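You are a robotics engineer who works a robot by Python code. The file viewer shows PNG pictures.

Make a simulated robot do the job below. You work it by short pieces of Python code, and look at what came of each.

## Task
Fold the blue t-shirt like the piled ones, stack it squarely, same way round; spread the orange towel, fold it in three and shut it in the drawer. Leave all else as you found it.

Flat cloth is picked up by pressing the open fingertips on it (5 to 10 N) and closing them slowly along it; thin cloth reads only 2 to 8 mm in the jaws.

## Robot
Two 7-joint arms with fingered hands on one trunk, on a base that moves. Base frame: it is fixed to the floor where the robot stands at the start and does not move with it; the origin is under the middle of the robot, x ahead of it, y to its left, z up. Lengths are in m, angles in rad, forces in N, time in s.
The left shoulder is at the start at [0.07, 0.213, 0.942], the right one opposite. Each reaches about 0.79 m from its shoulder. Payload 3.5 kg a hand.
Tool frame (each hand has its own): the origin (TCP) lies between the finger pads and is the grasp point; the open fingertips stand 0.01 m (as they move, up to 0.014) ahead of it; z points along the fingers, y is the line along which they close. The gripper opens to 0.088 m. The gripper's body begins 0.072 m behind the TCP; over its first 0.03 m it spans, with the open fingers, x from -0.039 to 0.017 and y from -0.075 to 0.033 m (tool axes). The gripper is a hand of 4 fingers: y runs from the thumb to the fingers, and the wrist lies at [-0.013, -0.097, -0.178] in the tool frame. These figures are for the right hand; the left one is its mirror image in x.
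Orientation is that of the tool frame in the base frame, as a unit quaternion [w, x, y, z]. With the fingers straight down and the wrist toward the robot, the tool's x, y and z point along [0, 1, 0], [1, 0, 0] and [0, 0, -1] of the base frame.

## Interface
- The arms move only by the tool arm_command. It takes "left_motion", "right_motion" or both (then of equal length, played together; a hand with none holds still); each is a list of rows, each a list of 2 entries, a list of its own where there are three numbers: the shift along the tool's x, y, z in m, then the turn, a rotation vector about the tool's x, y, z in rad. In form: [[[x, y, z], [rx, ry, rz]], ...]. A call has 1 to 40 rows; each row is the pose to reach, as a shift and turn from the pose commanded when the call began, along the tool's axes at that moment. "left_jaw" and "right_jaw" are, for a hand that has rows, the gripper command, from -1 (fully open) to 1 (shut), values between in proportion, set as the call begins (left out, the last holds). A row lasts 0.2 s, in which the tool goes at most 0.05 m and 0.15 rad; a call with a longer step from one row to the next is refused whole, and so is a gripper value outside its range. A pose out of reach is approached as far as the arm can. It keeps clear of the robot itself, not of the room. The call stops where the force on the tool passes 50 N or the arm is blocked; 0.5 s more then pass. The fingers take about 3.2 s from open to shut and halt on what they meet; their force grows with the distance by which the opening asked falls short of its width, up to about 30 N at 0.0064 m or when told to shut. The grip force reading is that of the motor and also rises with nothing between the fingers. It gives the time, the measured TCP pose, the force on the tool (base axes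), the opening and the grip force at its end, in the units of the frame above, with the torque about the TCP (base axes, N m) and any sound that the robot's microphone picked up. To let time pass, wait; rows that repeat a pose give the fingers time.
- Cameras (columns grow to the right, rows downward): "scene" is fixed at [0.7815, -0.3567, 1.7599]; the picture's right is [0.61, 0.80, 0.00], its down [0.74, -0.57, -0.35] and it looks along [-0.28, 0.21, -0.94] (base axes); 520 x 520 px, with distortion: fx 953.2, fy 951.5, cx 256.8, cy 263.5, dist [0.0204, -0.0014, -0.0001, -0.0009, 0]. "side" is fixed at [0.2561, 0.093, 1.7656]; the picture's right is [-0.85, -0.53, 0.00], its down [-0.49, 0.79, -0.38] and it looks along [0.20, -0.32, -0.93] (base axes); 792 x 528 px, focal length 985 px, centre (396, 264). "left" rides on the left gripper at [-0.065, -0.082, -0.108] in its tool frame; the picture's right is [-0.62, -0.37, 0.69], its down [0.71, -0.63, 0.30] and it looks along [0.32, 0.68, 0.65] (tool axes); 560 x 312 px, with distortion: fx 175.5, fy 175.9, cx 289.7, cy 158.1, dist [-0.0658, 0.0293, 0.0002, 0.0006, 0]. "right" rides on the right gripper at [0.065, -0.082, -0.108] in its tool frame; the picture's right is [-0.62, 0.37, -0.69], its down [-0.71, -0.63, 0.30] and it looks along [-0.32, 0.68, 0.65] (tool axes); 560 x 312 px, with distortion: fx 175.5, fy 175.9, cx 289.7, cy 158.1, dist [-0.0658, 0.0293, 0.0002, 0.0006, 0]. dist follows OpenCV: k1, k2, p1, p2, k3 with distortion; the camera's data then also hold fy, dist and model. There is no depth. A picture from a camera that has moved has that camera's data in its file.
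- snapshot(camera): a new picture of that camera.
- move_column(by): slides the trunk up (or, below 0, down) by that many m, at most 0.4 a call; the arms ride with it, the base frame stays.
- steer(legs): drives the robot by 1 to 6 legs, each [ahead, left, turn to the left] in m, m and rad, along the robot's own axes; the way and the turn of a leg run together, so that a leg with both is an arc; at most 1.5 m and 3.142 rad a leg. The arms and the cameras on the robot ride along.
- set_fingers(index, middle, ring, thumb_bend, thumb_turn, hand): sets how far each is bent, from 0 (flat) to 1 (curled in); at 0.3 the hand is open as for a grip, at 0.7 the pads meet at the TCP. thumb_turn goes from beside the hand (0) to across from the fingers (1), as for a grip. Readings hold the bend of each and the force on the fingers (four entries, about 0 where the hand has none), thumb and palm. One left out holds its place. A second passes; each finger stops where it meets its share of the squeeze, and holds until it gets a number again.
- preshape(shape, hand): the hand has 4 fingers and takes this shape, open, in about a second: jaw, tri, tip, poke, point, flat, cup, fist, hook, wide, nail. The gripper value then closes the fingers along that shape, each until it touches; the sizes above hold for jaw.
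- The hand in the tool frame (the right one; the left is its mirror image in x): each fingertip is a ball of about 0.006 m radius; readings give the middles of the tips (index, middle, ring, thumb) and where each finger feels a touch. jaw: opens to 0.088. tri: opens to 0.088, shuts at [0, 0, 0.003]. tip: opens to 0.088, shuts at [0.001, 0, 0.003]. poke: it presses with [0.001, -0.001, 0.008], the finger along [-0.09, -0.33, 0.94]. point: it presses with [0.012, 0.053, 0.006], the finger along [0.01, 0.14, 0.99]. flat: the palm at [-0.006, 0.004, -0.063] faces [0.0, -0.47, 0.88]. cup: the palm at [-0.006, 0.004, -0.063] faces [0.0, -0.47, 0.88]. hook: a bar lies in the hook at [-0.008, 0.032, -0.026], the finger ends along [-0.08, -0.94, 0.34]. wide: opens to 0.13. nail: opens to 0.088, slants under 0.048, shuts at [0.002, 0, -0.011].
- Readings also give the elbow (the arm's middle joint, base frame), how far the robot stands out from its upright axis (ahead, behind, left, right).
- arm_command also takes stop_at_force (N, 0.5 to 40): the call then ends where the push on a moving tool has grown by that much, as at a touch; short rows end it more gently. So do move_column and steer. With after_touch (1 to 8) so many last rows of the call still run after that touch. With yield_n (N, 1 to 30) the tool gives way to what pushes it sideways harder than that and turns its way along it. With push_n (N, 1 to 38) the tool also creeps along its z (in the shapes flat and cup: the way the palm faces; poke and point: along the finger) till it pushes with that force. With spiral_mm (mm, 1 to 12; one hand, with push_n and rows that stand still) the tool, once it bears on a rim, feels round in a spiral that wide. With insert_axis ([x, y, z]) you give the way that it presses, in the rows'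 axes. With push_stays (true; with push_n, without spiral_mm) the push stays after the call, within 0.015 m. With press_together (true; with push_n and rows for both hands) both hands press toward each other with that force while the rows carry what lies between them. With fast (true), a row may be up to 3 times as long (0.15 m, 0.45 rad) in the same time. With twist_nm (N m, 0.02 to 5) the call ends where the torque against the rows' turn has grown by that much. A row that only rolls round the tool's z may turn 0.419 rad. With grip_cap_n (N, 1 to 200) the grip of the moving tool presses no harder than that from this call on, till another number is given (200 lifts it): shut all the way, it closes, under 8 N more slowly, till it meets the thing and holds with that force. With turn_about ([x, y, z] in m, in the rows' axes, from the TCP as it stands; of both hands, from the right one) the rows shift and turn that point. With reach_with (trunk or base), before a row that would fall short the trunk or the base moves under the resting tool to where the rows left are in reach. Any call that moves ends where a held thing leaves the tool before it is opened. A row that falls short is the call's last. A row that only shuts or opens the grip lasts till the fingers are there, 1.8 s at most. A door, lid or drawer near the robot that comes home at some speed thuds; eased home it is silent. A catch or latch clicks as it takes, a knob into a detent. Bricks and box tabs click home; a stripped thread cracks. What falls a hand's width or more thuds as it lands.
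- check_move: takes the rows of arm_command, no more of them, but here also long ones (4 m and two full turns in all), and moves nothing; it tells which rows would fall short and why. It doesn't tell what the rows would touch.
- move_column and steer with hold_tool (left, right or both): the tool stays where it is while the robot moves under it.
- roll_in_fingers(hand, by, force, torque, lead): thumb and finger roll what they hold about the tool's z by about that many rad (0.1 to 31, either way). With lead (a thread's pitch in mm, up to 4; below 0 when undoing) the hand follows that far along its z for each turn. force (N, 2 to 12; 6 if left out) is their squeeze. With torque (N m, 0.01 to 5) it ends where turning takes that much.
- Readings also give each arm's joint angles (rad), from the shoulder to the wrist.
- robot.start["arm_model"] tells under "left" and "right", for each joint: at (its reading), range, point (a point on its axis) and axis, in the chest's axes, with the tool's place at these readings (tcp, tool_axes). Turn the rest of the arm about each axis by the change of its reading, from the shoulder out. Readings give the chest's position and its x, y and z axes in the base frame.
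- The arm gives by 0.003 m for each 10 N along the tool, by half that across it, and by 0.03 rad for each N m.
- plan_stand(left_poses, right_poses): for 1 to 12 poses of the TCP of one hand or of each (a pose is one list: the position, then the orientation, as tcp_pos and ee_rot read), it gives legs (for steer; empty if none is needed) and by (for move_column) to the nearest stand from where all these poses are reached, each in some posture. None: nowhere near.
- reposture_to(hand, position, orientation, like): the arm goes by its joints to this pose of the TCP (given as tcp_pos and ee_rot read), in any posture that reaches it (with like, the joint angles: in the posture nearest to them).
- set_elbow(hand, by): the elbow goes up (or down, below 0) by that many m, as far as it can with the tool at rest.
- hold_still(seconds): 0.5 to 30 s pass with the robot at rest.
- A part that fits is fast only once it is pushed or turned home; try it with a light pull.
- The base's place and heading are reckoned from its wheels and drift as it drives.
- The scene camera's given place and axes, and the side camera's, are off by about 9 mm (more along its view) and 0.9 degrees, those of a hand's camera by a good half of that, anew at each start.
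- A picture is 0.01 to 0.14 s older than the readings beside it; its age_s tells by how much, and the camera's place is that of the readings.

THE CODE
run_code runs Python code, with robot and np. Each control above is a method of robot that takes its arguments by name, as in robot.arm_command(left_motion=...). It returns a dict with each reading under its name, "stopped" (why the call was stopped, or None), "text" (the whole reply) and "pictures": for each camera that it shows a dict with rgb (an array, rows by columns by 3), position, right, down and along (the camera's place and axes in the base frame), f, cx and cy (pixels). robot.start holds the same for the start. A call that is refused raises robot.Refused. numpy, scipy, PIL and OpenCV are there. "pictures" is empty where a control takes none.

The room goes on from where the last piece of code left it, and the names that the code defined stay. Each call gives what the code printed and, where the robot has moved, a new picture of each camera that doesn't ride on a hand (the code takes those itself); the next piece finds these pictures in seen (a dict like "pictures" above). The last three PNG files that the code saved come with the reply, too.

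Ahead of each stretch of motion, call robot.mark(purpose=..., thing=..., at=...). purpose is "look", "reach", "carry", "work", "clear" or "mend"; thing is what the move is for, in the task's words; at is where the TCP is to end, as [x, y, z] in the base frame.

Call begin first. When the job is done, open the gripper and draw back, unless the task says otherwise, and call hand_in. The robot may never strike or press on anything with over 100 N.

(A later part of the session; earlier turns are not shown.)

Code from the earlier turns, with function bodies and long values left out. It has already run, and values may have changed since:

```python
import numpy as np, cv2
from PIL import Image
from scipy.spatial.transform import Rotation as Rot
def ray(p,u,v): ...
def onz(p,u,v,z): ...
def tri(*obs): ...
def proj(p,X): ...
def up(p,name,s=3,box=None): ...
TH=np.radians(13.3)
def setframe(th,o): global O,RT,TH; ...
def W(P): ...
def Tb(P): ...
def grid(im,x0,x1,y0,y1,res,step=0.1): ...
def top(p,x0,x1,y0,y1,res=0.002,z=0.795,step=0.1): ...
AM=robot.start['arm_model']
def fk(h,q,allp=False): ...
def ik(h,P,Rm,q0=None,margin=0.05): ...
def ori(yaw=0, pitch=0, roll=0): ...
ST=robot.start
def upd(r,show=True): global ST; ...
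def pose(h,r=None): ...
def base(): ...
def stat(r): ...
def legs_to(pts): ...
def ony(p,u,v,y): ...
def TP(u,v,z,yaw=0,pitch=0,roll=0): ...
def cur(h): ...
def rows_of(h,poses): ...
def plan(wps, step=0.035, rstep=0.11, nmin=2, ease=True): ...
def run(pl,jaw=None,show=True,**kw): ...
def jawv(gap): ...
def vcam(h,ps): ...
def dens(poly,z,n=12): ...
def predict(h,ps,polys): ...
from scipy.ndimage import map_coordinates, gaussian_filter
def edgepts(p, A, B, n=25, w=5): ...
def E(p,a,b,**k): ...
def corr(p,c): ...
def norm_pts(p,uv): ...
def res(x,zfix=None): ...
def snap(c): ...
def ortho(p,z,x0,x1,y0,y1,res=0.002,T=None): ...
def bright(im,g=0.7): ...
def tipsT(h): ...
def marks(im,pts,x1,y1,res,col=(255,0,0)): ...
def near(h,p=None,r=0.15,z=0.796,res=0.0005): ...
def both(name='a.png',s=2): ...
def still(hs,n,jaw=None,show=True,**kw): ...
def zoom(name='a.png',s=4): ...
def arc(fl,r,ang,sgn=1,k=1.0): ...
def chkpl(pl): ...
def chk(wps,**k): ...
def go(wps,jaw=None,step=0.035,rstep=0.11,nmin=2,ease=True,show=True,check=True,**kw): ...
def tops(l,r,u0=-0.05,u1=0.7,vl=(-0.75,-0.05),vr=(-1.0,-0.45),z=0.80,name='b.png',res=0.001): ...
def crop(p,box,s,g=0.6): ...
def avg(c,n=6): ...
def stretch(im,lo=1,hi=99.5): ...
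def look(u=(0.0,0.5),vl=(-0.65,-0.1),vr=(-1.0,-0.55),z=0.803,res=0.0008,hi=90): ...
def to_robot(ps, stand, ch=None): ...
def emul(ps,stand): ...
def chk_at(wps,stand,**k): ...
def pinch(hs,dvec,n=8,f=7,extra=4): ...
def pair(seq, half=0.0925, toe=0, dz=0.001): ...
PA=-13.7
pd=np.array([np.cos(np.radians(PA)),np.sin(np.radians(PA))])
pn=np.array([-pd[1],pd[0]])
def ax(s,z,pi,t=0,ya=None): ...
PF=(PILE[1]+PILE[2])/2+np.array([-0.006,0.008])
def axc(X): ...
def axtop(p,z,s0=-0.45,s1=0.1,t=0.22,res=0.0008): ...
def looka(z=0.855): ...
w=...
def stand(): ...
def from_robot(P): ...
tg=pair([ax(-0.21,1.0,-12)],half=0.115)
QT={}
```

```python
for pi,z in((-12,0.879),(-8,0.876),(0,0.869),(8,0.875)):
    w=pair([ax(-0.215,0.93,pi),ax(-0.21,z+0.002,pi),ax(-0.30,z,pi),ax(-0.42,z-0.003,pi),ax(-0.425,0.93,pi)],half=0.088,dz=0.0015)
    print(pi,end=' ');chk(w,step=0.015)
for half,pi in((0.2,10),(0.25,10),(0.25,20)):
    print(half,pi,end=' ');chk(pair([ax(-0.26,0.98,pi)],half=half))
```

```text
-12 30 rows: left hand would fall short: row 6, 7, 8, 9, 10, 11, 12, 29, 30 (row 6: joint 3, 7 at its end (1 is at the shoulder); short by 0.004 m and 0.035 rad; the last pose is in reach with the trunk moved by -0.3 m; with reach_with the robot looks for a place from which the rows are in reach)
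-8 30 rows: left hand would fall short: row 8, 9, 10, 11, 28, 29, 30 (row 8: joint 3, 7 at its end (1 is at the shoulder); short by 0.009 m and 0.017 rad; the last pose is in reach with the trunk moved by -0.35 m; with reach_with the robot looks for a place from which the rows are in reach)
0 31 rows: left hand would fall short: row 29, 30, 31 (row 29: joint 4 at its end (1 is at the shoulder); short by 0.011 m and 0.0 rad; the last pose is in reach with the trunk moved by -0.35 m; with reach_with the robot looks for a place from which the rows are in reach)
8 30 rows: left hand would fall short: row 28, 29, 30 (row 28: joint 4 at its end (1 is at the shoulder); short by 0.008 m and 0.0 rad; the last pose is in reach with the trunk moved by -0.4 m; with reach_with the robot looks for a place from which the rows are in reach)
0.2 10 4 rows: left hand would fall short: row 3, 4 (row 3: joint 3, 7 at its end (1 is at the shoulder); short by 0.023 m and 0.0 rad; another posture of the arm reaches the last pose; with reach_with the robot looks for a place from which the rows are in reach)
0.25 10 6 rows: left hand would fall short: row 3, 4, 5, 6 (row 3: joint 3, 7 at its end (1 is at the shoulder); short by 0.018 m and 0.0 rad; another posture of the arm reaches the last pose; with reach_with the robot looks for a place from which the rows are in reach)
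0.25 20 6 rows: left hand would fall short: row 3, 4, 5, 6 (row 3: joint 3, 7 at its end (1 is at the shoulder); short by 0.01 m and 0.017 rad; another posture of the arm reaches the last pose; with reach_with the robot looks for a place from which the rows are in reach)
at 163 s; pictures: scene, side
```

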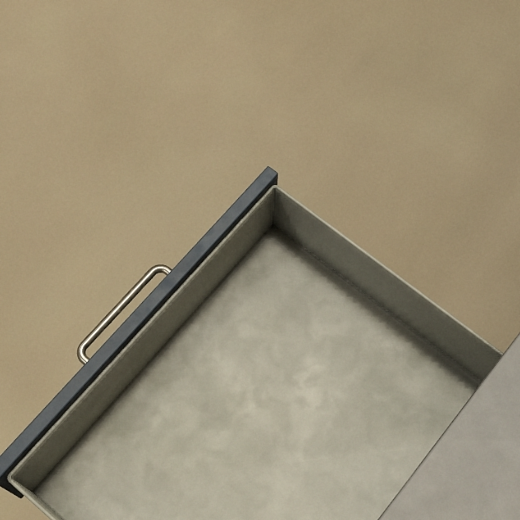

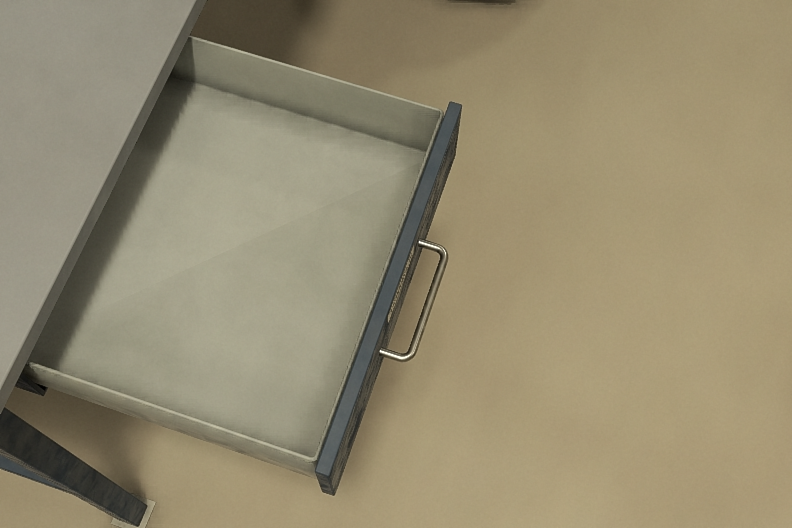

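```python
HP=np.array([[0,0,0],[0,0.03,0],[0,-0.03,0],[0,0,-0.06],[0,-0.05,-0.11],[-0.013,-0.097,-0.178],[0.065,-0.082,-0.108]])
HR=np.array([.015,.02,.015,.04,.045,.045,.022])
def handpts(h,q):
    p,R=fk(h,q);X=HP*([1,1,1] if h=='right' else [-1,1,1]);return X@R.T+p
def simrep(h,q1,qo):
    q0=np.array(ST[h+'_joint angles']);o=handpts('left' if h=='right' else 'right',qo);md=9;mz=9;dev=0
    p0=fk(h,q0)[0];p1=fk(h,q1)[0]
    for t in np.linspace(0,1,21):
        X=handpts(h,q0+(q1-q0)*t);D=np.linalg.norm(X[:,None]-o[None],axis=2)-HR[:,None]-HR[None]
        md=min(md,D.min());mz=min(mz,(X[:,2]-HR).min()+ST['chest position'][2]);dev=max(dev,np.linalg.norm(X[0]-(p0+(p1-p0)*t)))
    return round(md,3),round(mz,3),round(dev,3)
for s,t,z,pi,ya in[(-0.25,0.25,1.0,0,0),(-0.25,0.32,1.0,0,0),(-0.25,0.25,1.0,15,-20),(-0.25,0.32,1.0,15,-30),(-0.3,0.35,1.0,10,0),(-0.25,0.2,1.05,20,-40),(-0.25,0.4,1.0,0,-20)]:
    q_=PF+pd*s+pn*t;P,R=to_robot(TP(q_[0],q_[1],z,PA+ya,pi),stand())
    for q0 in([2.0,0.5,0.5,1.9,0.3,0.4,-0.5],[1.6,0.9,0.6,2.0,0.0,0.9,-1.2]):
        q,e,er=ik('left',P,R,q0);print((s,t,z,pi,ya),q.round(2),round(e,3),simrep('left',q,ST['right_joint angles']))
```

```text
(-0.25, 0.25, 1.0, 0, 0) [ 2.41  0.75  0.25  2.24  0.43  0.47 -0.49] 0.0 (np.float64(0.016), np.float64(0.925), np.float64(0.135))
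(-0.25, 0.25, 1.0, 0, 0) [ 2.23  1.02  0.62  2.22  0.75  0.51 -0.59] 0.0 (np.float64(0.02), np.float64(0.925), np.float64(0.123))
(-0.25, 0.32, 1.0, 0, 0) [ 2.57  0.85 -0.04  2.15  0.25  0.33 -0.74] 0.0 (np.float64(0.02), np.float64(0.925), np.float64(0.132))
(-0.25, 0.32, 1.0, 0, 0) [ 2.15  1.35  0.8   2.12  0.83  0.41 -0.95] 0.0 (np.float64(0.02), np.float64(0.925), np.float64(0.126))
(-0.25, 0.25, 1.0, 15, -20) [ 2.48  1.06 -0.03  2.25 -0.14  0.42 -1.35] 0.0 (np.float64(0.02), np.float64(0.925), np.float64(0.093))
(-0.25, 0.25, 1.0, 15, -20) [ 1.95  1.47  0.81  2.25  0.32  0.43 -1.49] 0.0 (np.float64(0.02), np.float64(0.925), np.float64(0.101))
(-0.25, 0.32, 1.0, 15, -30) [ 2.11  1.63  0.76  2.02  0.45 -0.01 -1.76] 0.0 (np.float64(0.02), np.float64(0.925), np.float64(0.14))
(-0.25, 0.32, 1.0, 15, -30) [ 1.88  1.62  0.97  2.02  0.43 -0.02 -1.76] 0.0 (np.float64(0.02), np.float64(0.925), np.float64(0.134))
(-0.3, 0.35, 1.0, 10, 0) [ 1.98  1.81  0.98  2.31  0.68  0.52 -1.34] 0.0 (np.float64(0.02), np.float64(0.925), np.float64(0.126))
(-0.3, 0.35, 1.0, 10, 0) [ 1.78  1.78  1.14  2.31  0.63  0.52 -1.33] 0.0 (np.float64(0.02), np.float64(0.925), np.float64(0.118))
(-0.25, 0.2, 1.05, 20, -40) [ 2.4   1.36  0.44  2.24  0.23  0.1  -1.58] 0.0 (np.float64(0.02), np.float64(0.925), np.float64(0.12))
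(-0.25, 0.2, 1.05, 20, -40) [ 2.05  1.44  0.87  2.23  0.35  0.11 -1.61] 0.0 (np.float64(0.02), np.float64(0.925), np.float64(0.119))
(-0.25, 0.4, 1.0, 0, -20) [ 2.31  1.53  0.69  1.82  0.79 -0.04 -1.63] 0.0 (np.float64(0.02), np.float64(0.925), np.float64(0.165))
(-0.25, 0.4, 1.0, 0, -20) [ 2.04  1.54  0.98  1.81  0.81 -0.03 -1.64] 0.0 (np.float64(0.02), np.float64(0.925), np.float64(0.162))
at 163 s; pictures: none, as the robot has not moved
```

```python
def quat(R):
    q=Rot.from_matrix(R).as_quat();return [q[3],q[0],q[1],q[2]]
for h,t in(('left',0.25),('right',-0.25)):
    q_=PF+pd*(-0.25)+pn*t;ps=TP(q_[0],q_[1],1.0,PA,0)
    P,R=to_robot(ps,stand());q,e,er=ik(h,P,R,[2.23,1.02,0.62,2.22,0.75,0.51,-0.59])
    print(h,q,e,simrep(h,q,ST[('right' if h=='left' else 'left')+'_joint angles']))
    robot.mark(purpose='mend',thing='blue t-shirt',at=ps[0].tolist())
    upd(robot.reposture_to(hand=h,position=ps[0].tolist(),orientation=quat(ps[1]),like=q.tolist()))
l,r=looka()
w=pair([ax(-0.215,0.94,-18),ax(-0.21,0.885,-18),ax(-0.30,0.884,-18),ax(-0.42,0.880,-18),ax(-0.425,0.93,-18)],toe=0,half=0.088,dz=0.0015)
chk(w,step=0.015)
```

```text
left [ 2.2289  1.0192  0.6216  2.2247  0.748   0.5076 -0.5884] 6.805953585881373e-08 (np.float64(0.02), np.float64(0.925), np.float64(0.123))
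t 166.5 stopped None base [-0.1411 -1.164 ] -14.0 chest z 1.2613
  left [ 0.3641 -1.0115  0.9999] F [-0.3, 0.4, 0.1] gap 0.0448 gf 0.0 ff [0.0, 0.0, 0.0, 0.0, 0.0, 0.1] q [ 2.26  1.01  0.59  2.25  0.74  0.51 -0.58]
  right [ 0.2546 -1.3371  0.94  ] F [0.3, 0.1, 0.5] gap 0.0451 gf 0.0 ff [0.1, 0.0, 0.0, 0.0, 0.0, 0.0] q [ 1.16  0.51  1.03  2.21 -1.42  1.61 -2.55]
right [ 2.1722  0.8584  0.6827  2.2375  0.7788  0.5372 -0.4137] 7.32643230324126e-06 (np.float64(0.179), np.float64(0.922), np.float64(0.122))
t 169.6 stopped None base [-0.1411 -1.164 ] -14.0 chest z 1.2614
  left [ 0.364  -1.0125  0.9999] F [-0.2, 0.1, 0.0] gap 0.0448 gf 0.0 ff [0.1, 0.0, 0.0, 0.1, 0.0, 0.1] q [ 2.26  1.01  0.59  2.25  0.74  0.51 -0.58]
  right [ 0.2462 -1.4979  1.0005] F [0.1, 0.2, 0.2] gap 0.0454 gf 0.1 ff [0.0, 0.0, 0.0, 0.0, 0.0, 0.0] q [ 2.23  0.85  0.62  2.26  0.75  0.54 -0.39]
38 rows: every row is in reach
at 170 s; pictures: scene, side, a.png, b.png
```

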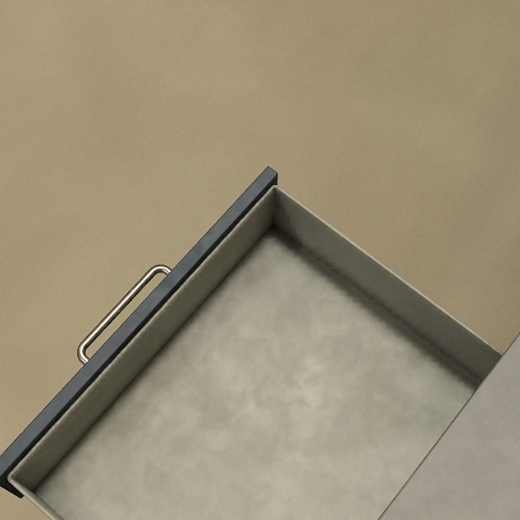

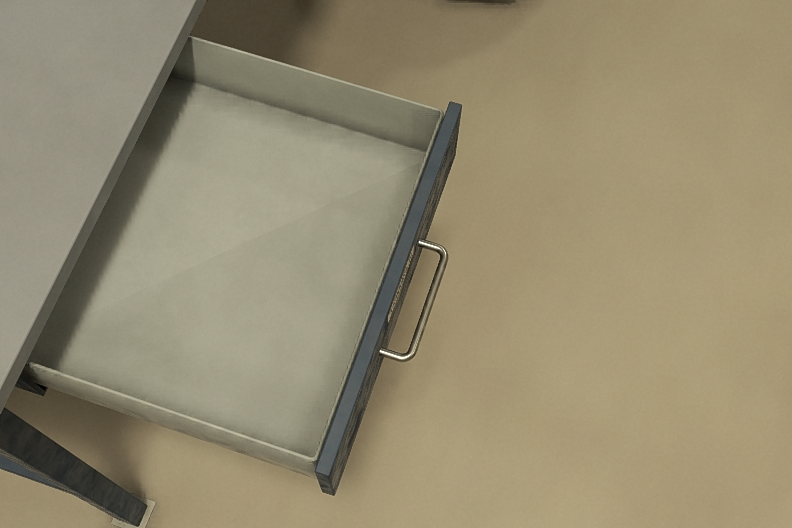

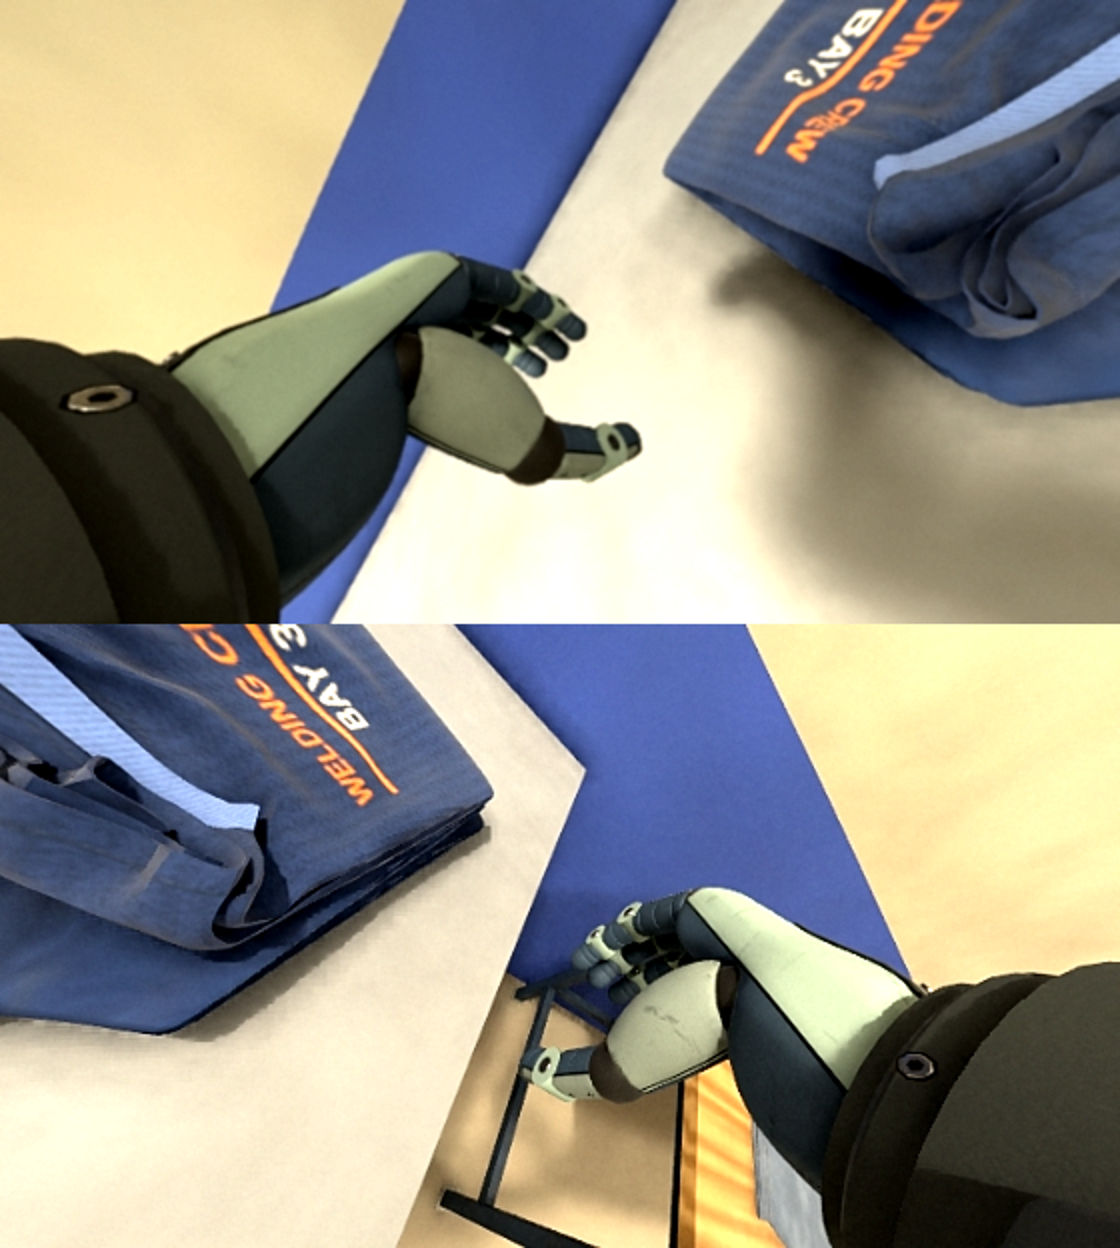

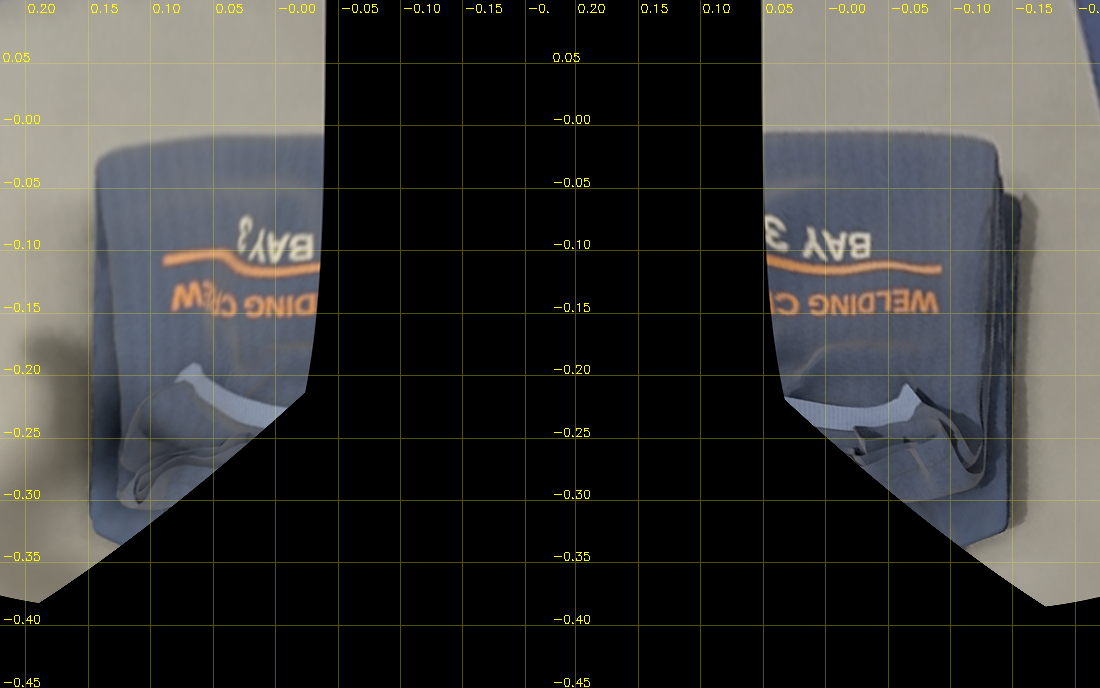

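```python
def axp(s,t,z,pi=0,dy=0):
    q=PF+pd*s+pn*t;return TP(q[0],q[1],z,PA+dy,pi)
robot.mark(purpose='work',thing='blue t-shirt',at=axp(-0.42,-0.088,0.878)[0].tolist())
go({'left':[axp(-0.21,0.088,0.93,-18)],'right':[axp(-0.21,-0.088,0.925,-18)]},jaw={'left':-1,'right':-1},nmin=9,show=False)
go({'left':[axp(-0.212,0.088,0.899,-18),axp(-0.235,0.088,0.896,-18),axp(-0.30,0.088,0.892,-18)],
    'right':[axp(-0.212,-0.088,0.891,-18),axp(-0.235,-0.088,0.888,-18),axp(-0.30,-0.088,0.886,-18)]},step=0.011)
l,r=looka()
```

```text
t 175.0 stopped None base [-0.1411 -1.164 ] -14.0 chest z 1.2621
  left [ 0.2767 -1.156   0.8917] F [-0.3, 0.3, -0.2] gap 0.085 gf 0.0 ff [0.0, 0.0, 0.0, 0.0, 0.1, 0.1] q [1.82 0.31 0.8  2.03 0.86 0.4  0.03]
  right [ 0.2352 -1.3289  0.8859] F [0.4, 0.2, 0.2] gap 0.0877 gf 0.0 ff [0.0, 0.1, 0.0, 0.1, 0.1, 0.0] q [1.79 0.19 0.82 1.97 0.87 0.38 0.1 ]
at 175 s; pictures: scene, side, a.png, b.png
```

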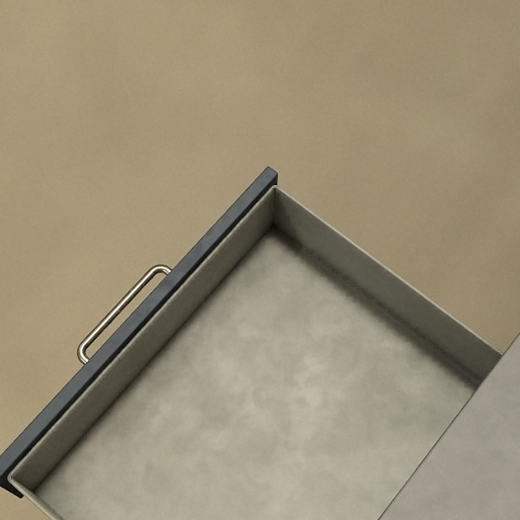

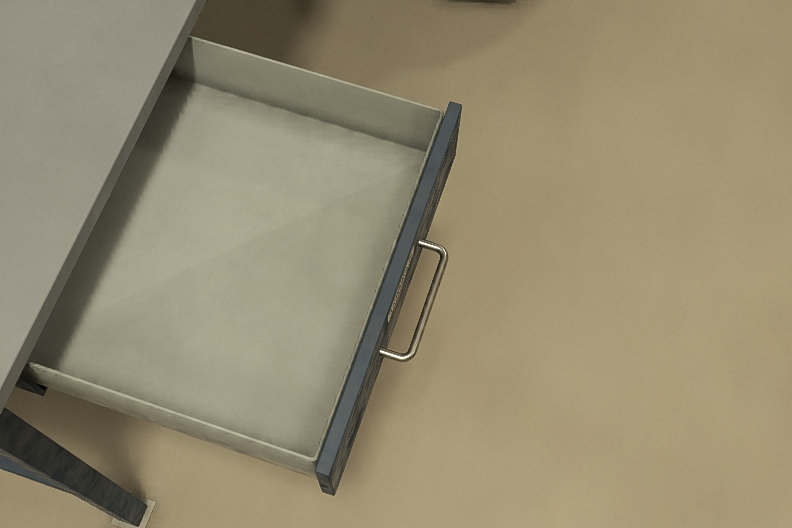

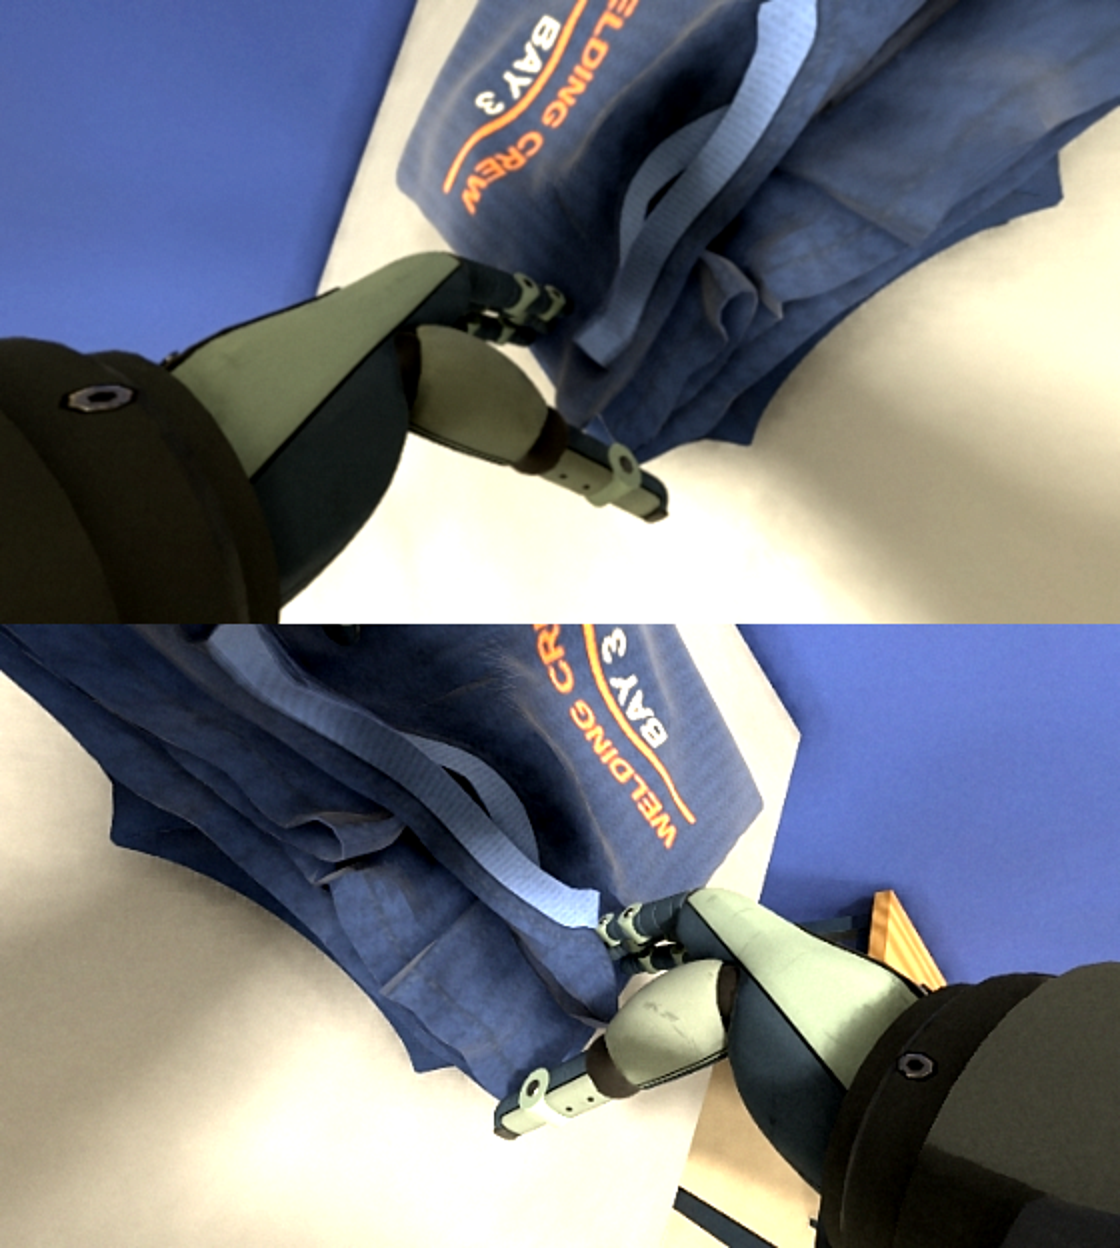

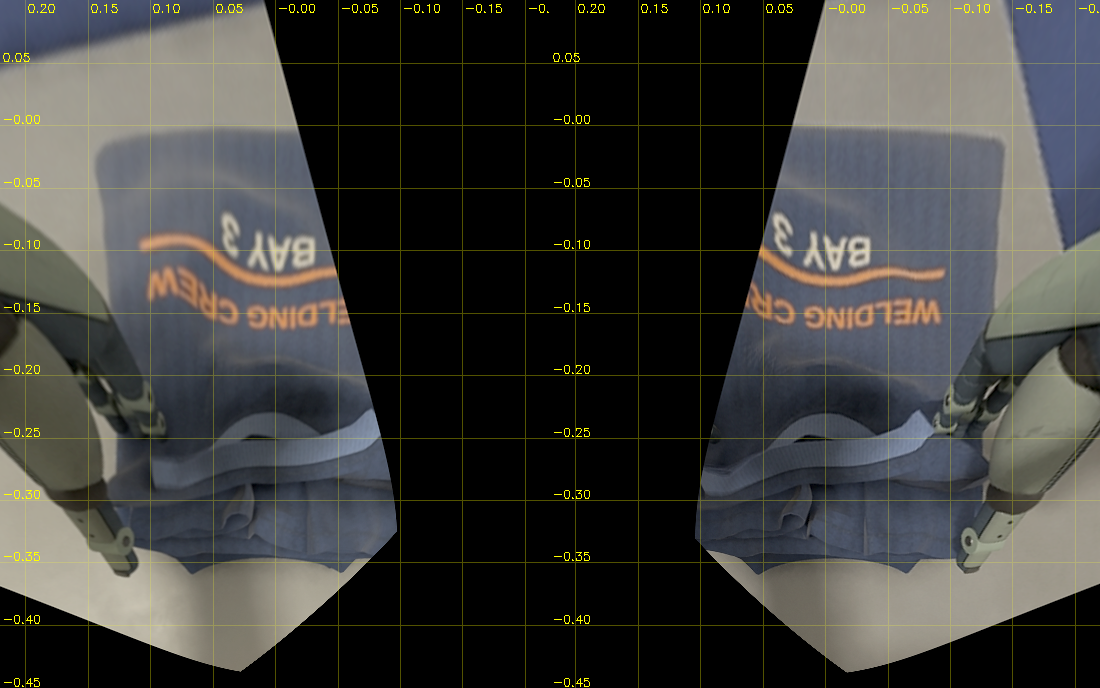

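```python
go({'left':[axp(-0.36,0.088,0.888,-18),axp(-0.415,0.088,0.884,-18),axp(-0.425,0.092,0.91,-18)],
    'right':[axp(-0.36,-0.088,0.883,-18),axp(-0.415,-0.088,0.880,-18),axp(-0.425,-0.092,0.907,-18)]},step=0.012)
robot.mark(purpose='clear',thing='blue t-shirt',at=axp(-0.33,-0.15,1.02)[0].tolist())
go({'left':[axp(-0.33,0.15,1.02,-10)],'right':[axp(-0.33,-0.15,1.02,-10)]},step=0.03)
l,r=looka()
```

```text
t 179.7 stopped None base [-0.1411 -1.164 ] -14.0 chest z 1.2612
  left [ 0.1566 -1.1233  0.9084] F [-0.3, 0.3, -0.3] gap 0.085 gf 0.0 ff [0.0, 0.1, 0.1, 0.1, 0.0, 0.0] q [1.83 0.11 0.8  2.48 1.11 0.65 0.68]
  right [ 0.1134 -1.3021  0.9066] F [0.0, 0.2, 0.2] gap 0.0877 gf 0.1 ff [0.0, 0.1, 0.0, 0.1, 0.1, 0.0] q [1.81 0.   0.88 2.41 1.15 0.56 0.75]
t 181.6 stopped None base [-0.1411 -1.164 ] -14.0 chest z 1.2616
  left [ 0.2636 -1.0902  1.0203] F [-0.3, 0.3, 0.0] gap 0.085 gf 0.1 ff [0.0, 0.1, 0.1, 0.0, 0.1, 0.0] q [2.02 0.72 1.14 2.48 1.3  0.36 0.14]
  right [ 0.192  -1.3809  1.02  ] F [-0.2, 0.1, 0.1] gap 0.0877 gf 0.0 ff [0.0, 0.0, 0.1, 0.1, 0.1, 0.1] q [2.19 0.47 0.95 2.45 1.09 0.33 0.29]
at 182 s; pictures: scene, side, a.png, b.png
```

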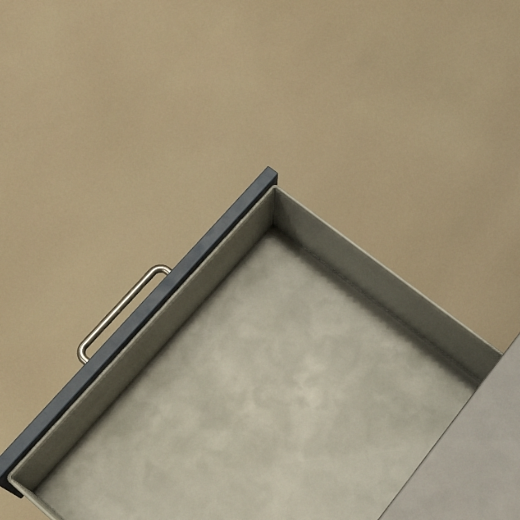

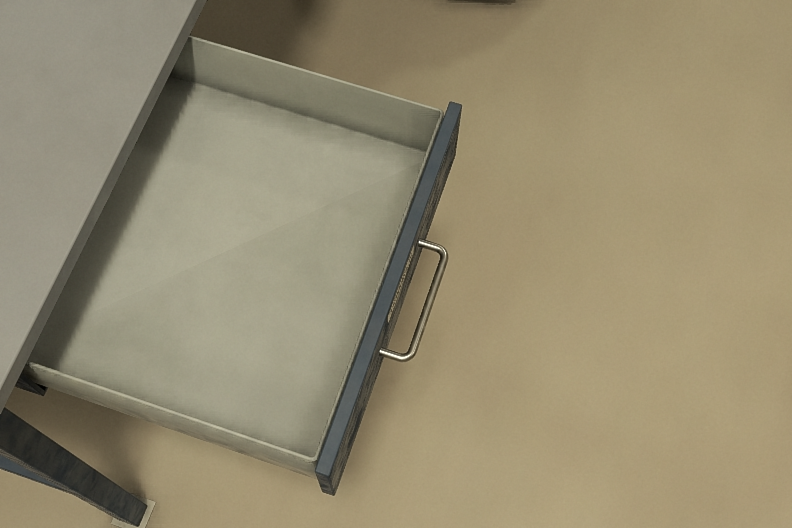

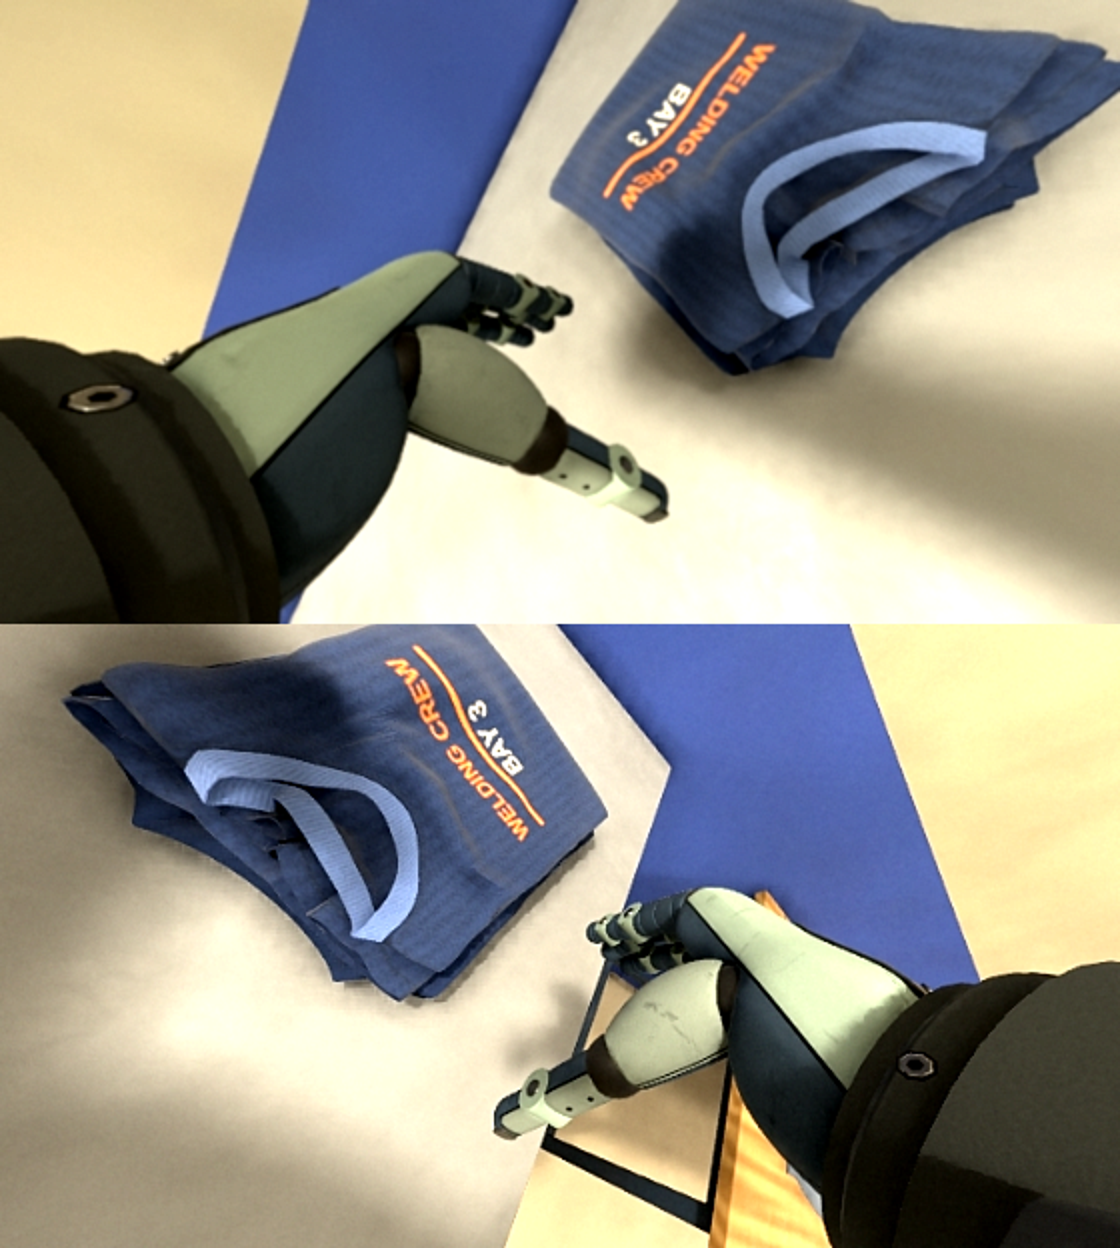

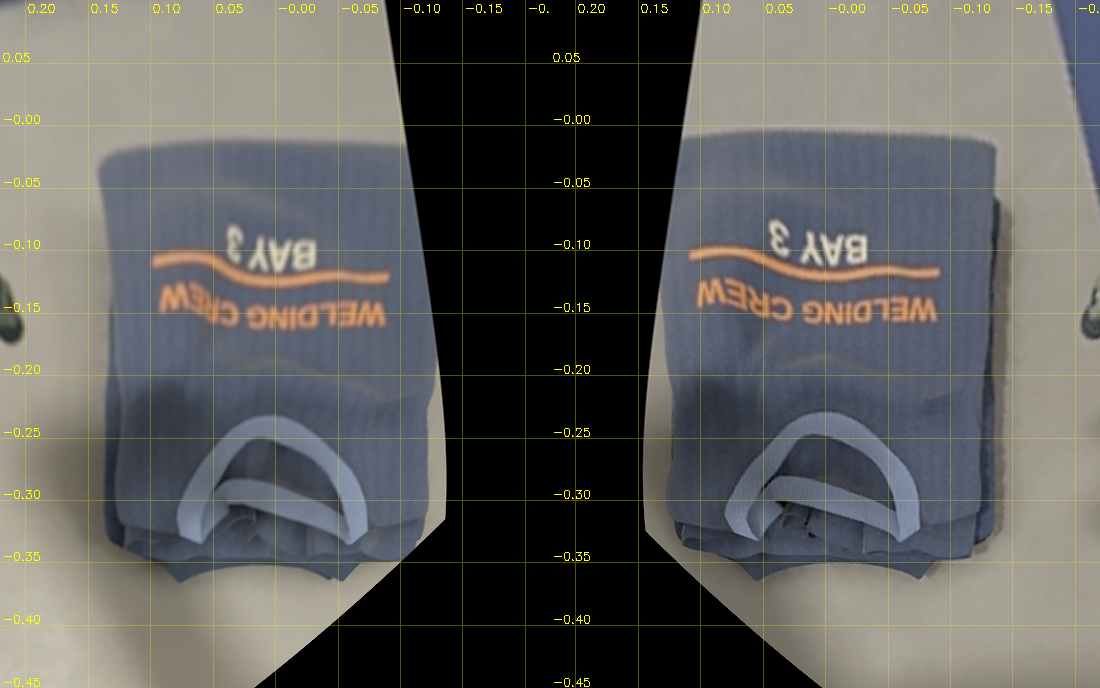

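```python
from scipy.ndimage import uniform_filter
l,r=avg('left',12),avg('right',12)
def sweep(ps,T,box,zs,res=0.002,win=11):
    best=None;S=[]
    for z in zs:
        ims=[cv2.cvtColor(ortho(p,z,*box,res,T),cv2.COLOR_RGB2GRAY).astype(float) for p in ps]
        ims=[i-gaussian_filter(i,6) for i in ims]
        a,b=ims[:2];c=uniform_filter(a*b,win)/np.sqrt(uniform_filter(a*a,win)*uniform_filter(b*b,win)+1e-3);S.append(c)
    S=np.array(S);return np.array(zs)[S.argmax(0)],S.max(0)
T=lambda P:W(np.c_[PF+np.outer(P[:,0],pd)+np.outer(P[:,1],pn),P[:,2]])
Zs,C=sweep([l,r],T,(-0.40,0.04,-0.16,0.16),np.arange(0.79,0.92,0.002),win=13)
for i in range(10,Zs.shape[0],10):
    print('%.2f'%(0.04-i*0.002),' '.join(('%3d'%round((Zs[i,j]-0.8)*1000) if C[i,j]>0.6 else '  .') for j in range(10,Zs.shape[1],10)))
Image.fromarray(stretch(crop(l,(260,0,560,200),4),1,97)).save('a.png');Image.fromarray(stretch(crop(r,(20,0,320,200),4),1,97)).save('b.png')
```

```text
0.02   .   .  46  48  48  50  50  48  48  48  48  44  96   .   .
0.00   .   .  32  62  64  64  64  64  64  62  62  32  30   .   .
-0.02  44  -6  -8  46  78  78  78  78  78  78  48  46   0   6   .
-0.04  58   .  14  12  64  94  94  94  92  92  62  -6   0  20  22
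-0.06  72   .  32  32  80 108 108 108 108  78  78  14  14  30  26
-0.08   .   .  52  52  52  96  94  94  94  94  36  34  34  32  32
-0.10   . -10   .  72  72 110 110 108 108 108  56  54   .  36  38
-0.12   .   .   4  -2  92  -8 -10 100  98   .  76 -10   .  38  92
-0.14   .   .  22  26  22  14  12  10  10  10  12  12  52   .  88
-0.16  -6   .  72  50  52   .  36  34  34  34  36  36  52   .  78
-0.18   .   . -10  74  64  64  60 -10  -4  60  62  62 104   .  78
-0.20  28   .  10   4  62   .  70  26  22  86  86  76 118   .  62
-0.22  28  26  44  54  28  50  60  62  60  50 106  60   .   .  70
-0.24  32  36  68  74  50  52  58  32  36  42  48  68   .  20  20
-0.26  32   .  68  50  54  52  52  36  36  44  44  46  82  24   .
-0.28  36   . -10  58  56  56  42  46  44  46  48  48  84  76  18
-0.30  34  36   .  58  58  48  42  40  38  46  50  50  84  74  68
-0.32  78  24  42  50  50  50  54  40  40  42  54  52   .   .   .
-0.34 -10   .   2  12  44  34  48  70  70 -10 -10   2   2   .   .
-0.36   .   6  -2  14  22  34  -8  -4  -6 -10 -10  10  -2   .   .
-0.38   .   .   6 -10 -10   8  54  -6  22   2 -10   .   .   .   .
at 182 s; pictures: a.png, b.png
```

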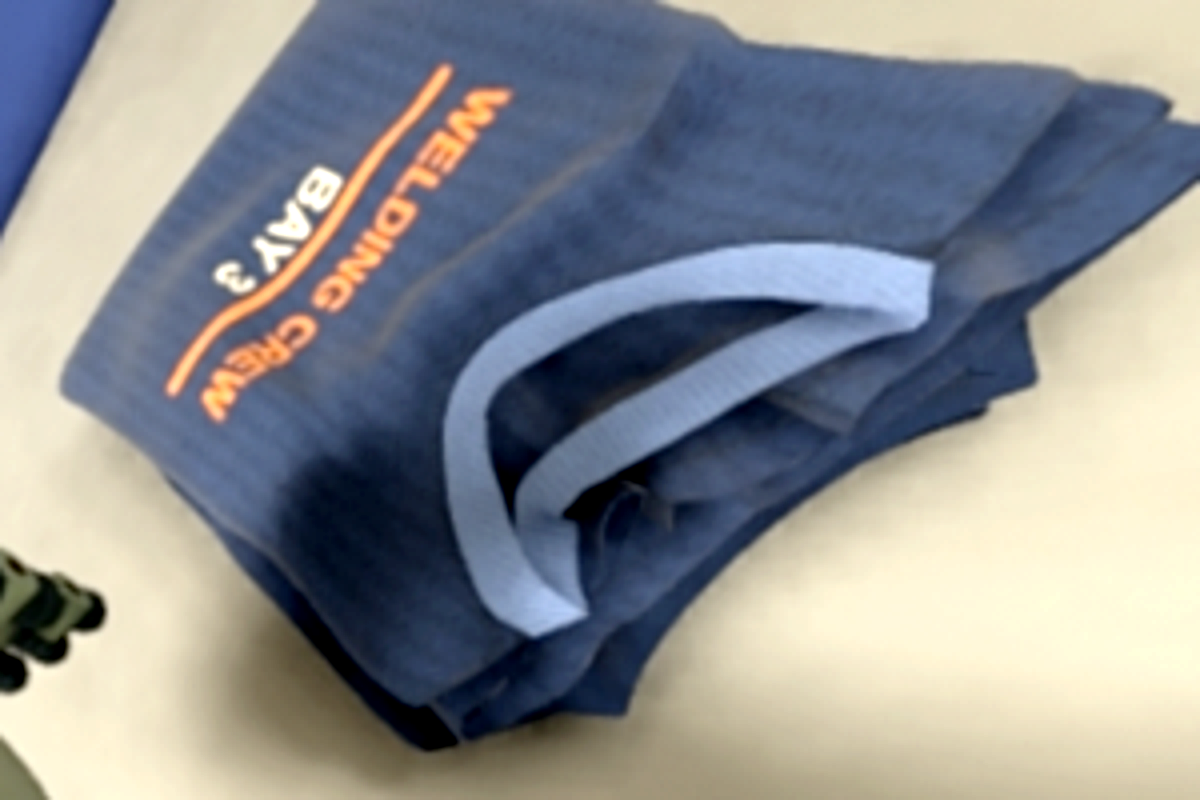

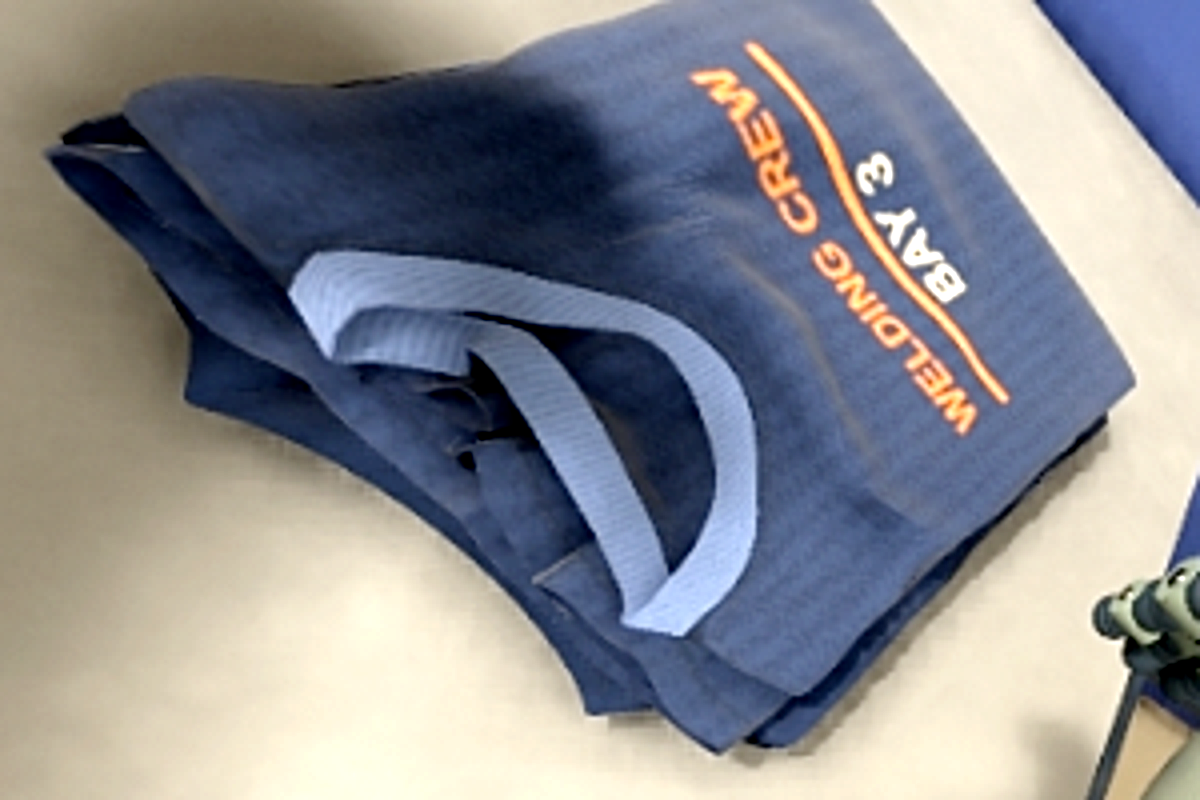

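```python
robot.mark(purpose='work',thing='blue t-shirt',at=axp(-0.31,-0.095,0.858)[0].tolist())
go({'left':[axp(-0.283,0.100,0.92,-3),axp(-0.283,0.098,0.878,0)],'right':[axp(-0.283,-0.092,0.92,-3),axp(-0.283,-0.090,0.875,0)]},jaw={'left':jawv(0.02),'right':jawv(0.02)},nmin=13)
def touch(h,dz,f,step=0.003):
    P,R=pose(h);n=int(round(dz/step));d=R.T@np.array([0,0,-step])
    return upd(robot.arm_command(**{h+'_motion':[[(d*(i+1)).tolist(),[0,0,0]] for i in range(n)]},stop_at_force=f))
touch('left',0.036,0.9);touch('right',0.036,0.9)
l,r=looka()
```

```text
t 184.7 stopped None base [-0.1411 -1.164 ] -14.0 chest z 1.2618
  left [ 0.2963 -1.1507  0.8774] F [-0.2, 0.3, -0.2] gap 0.0202 gf 0.1 ff [0.0, 0.0, 0.0, 0.1, 0.1, 0.0] q [1.61 0.4  0.9  2.09 1.   0.93 0.05]
  right [ 0.2519 -1.3336  0.8745] F [0.1, 0.3, 0.1] gap 0.0198 gf 0.0 ff [0.0, 0.0, 0.0, 0.0, 0.0, 0.0] q [1.71 0.11 0.77 2.03 0.98 0.82 0.3 ]
t 186.8 stopped stopped in row 8 (left hand): the force on the tool changed by as much as was asked; the commanded pose now lies on the row's line, as far along as the tool got base [-0.1411 -1.164 ] -14.0 chest z 1.2617
  left [ 0.2963 -1.1507  0.8594] F [0.1, 0.4, 0.7] gap 0.0205 gf 0.1 ff [0.1, 0.0, 0.0, 0.0, 0.0, 0.0] q [ 1.57  0.39  0.87  2.05  0.92  0.95 -0.02]
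  right [ 0.2519 -1.3333  0.8748] F [-0.1, 0.4, 0.2] gap 0.0198 gf 0.2 ff [0.0, 0.1, 0.0, 0.1, 0.0, 0.1] q [1.71 0.11 0.77 2.03 0.98 0.81 0.3 ]
t 188.8 stopped stopped in row 7 (right hand): the force on the tool changed by as much as was asked; the commanded pose now lies on the row's line, as far along as the tool got base [-0.1411 -1.164 ] -14.0 chest z 1.2617
  left [ 0.2962 -1.1507  0.8593] F [0.1, 0.4, 0.2] gap 0.0182 gf 9.8 ff [0.0, 0.1, 0.0, 0.0, 0.0, 0.0] q [ 1.57  0.39  0.87  2.05  0.92  0.95 -0.02]
  right [ 0.2515 -1.3334  0.86  ] F [0.1, 0.1, 1.0] gap 0.0211 gf 0.0 ff [0.0, 0.1, 0.1, 0.1, 0.0, 0.0] q [1.67 0.1  0.75 1.99 0.94 0.84 0.27]
at 189 s; pictures: scene, side, a.png, b.png
```

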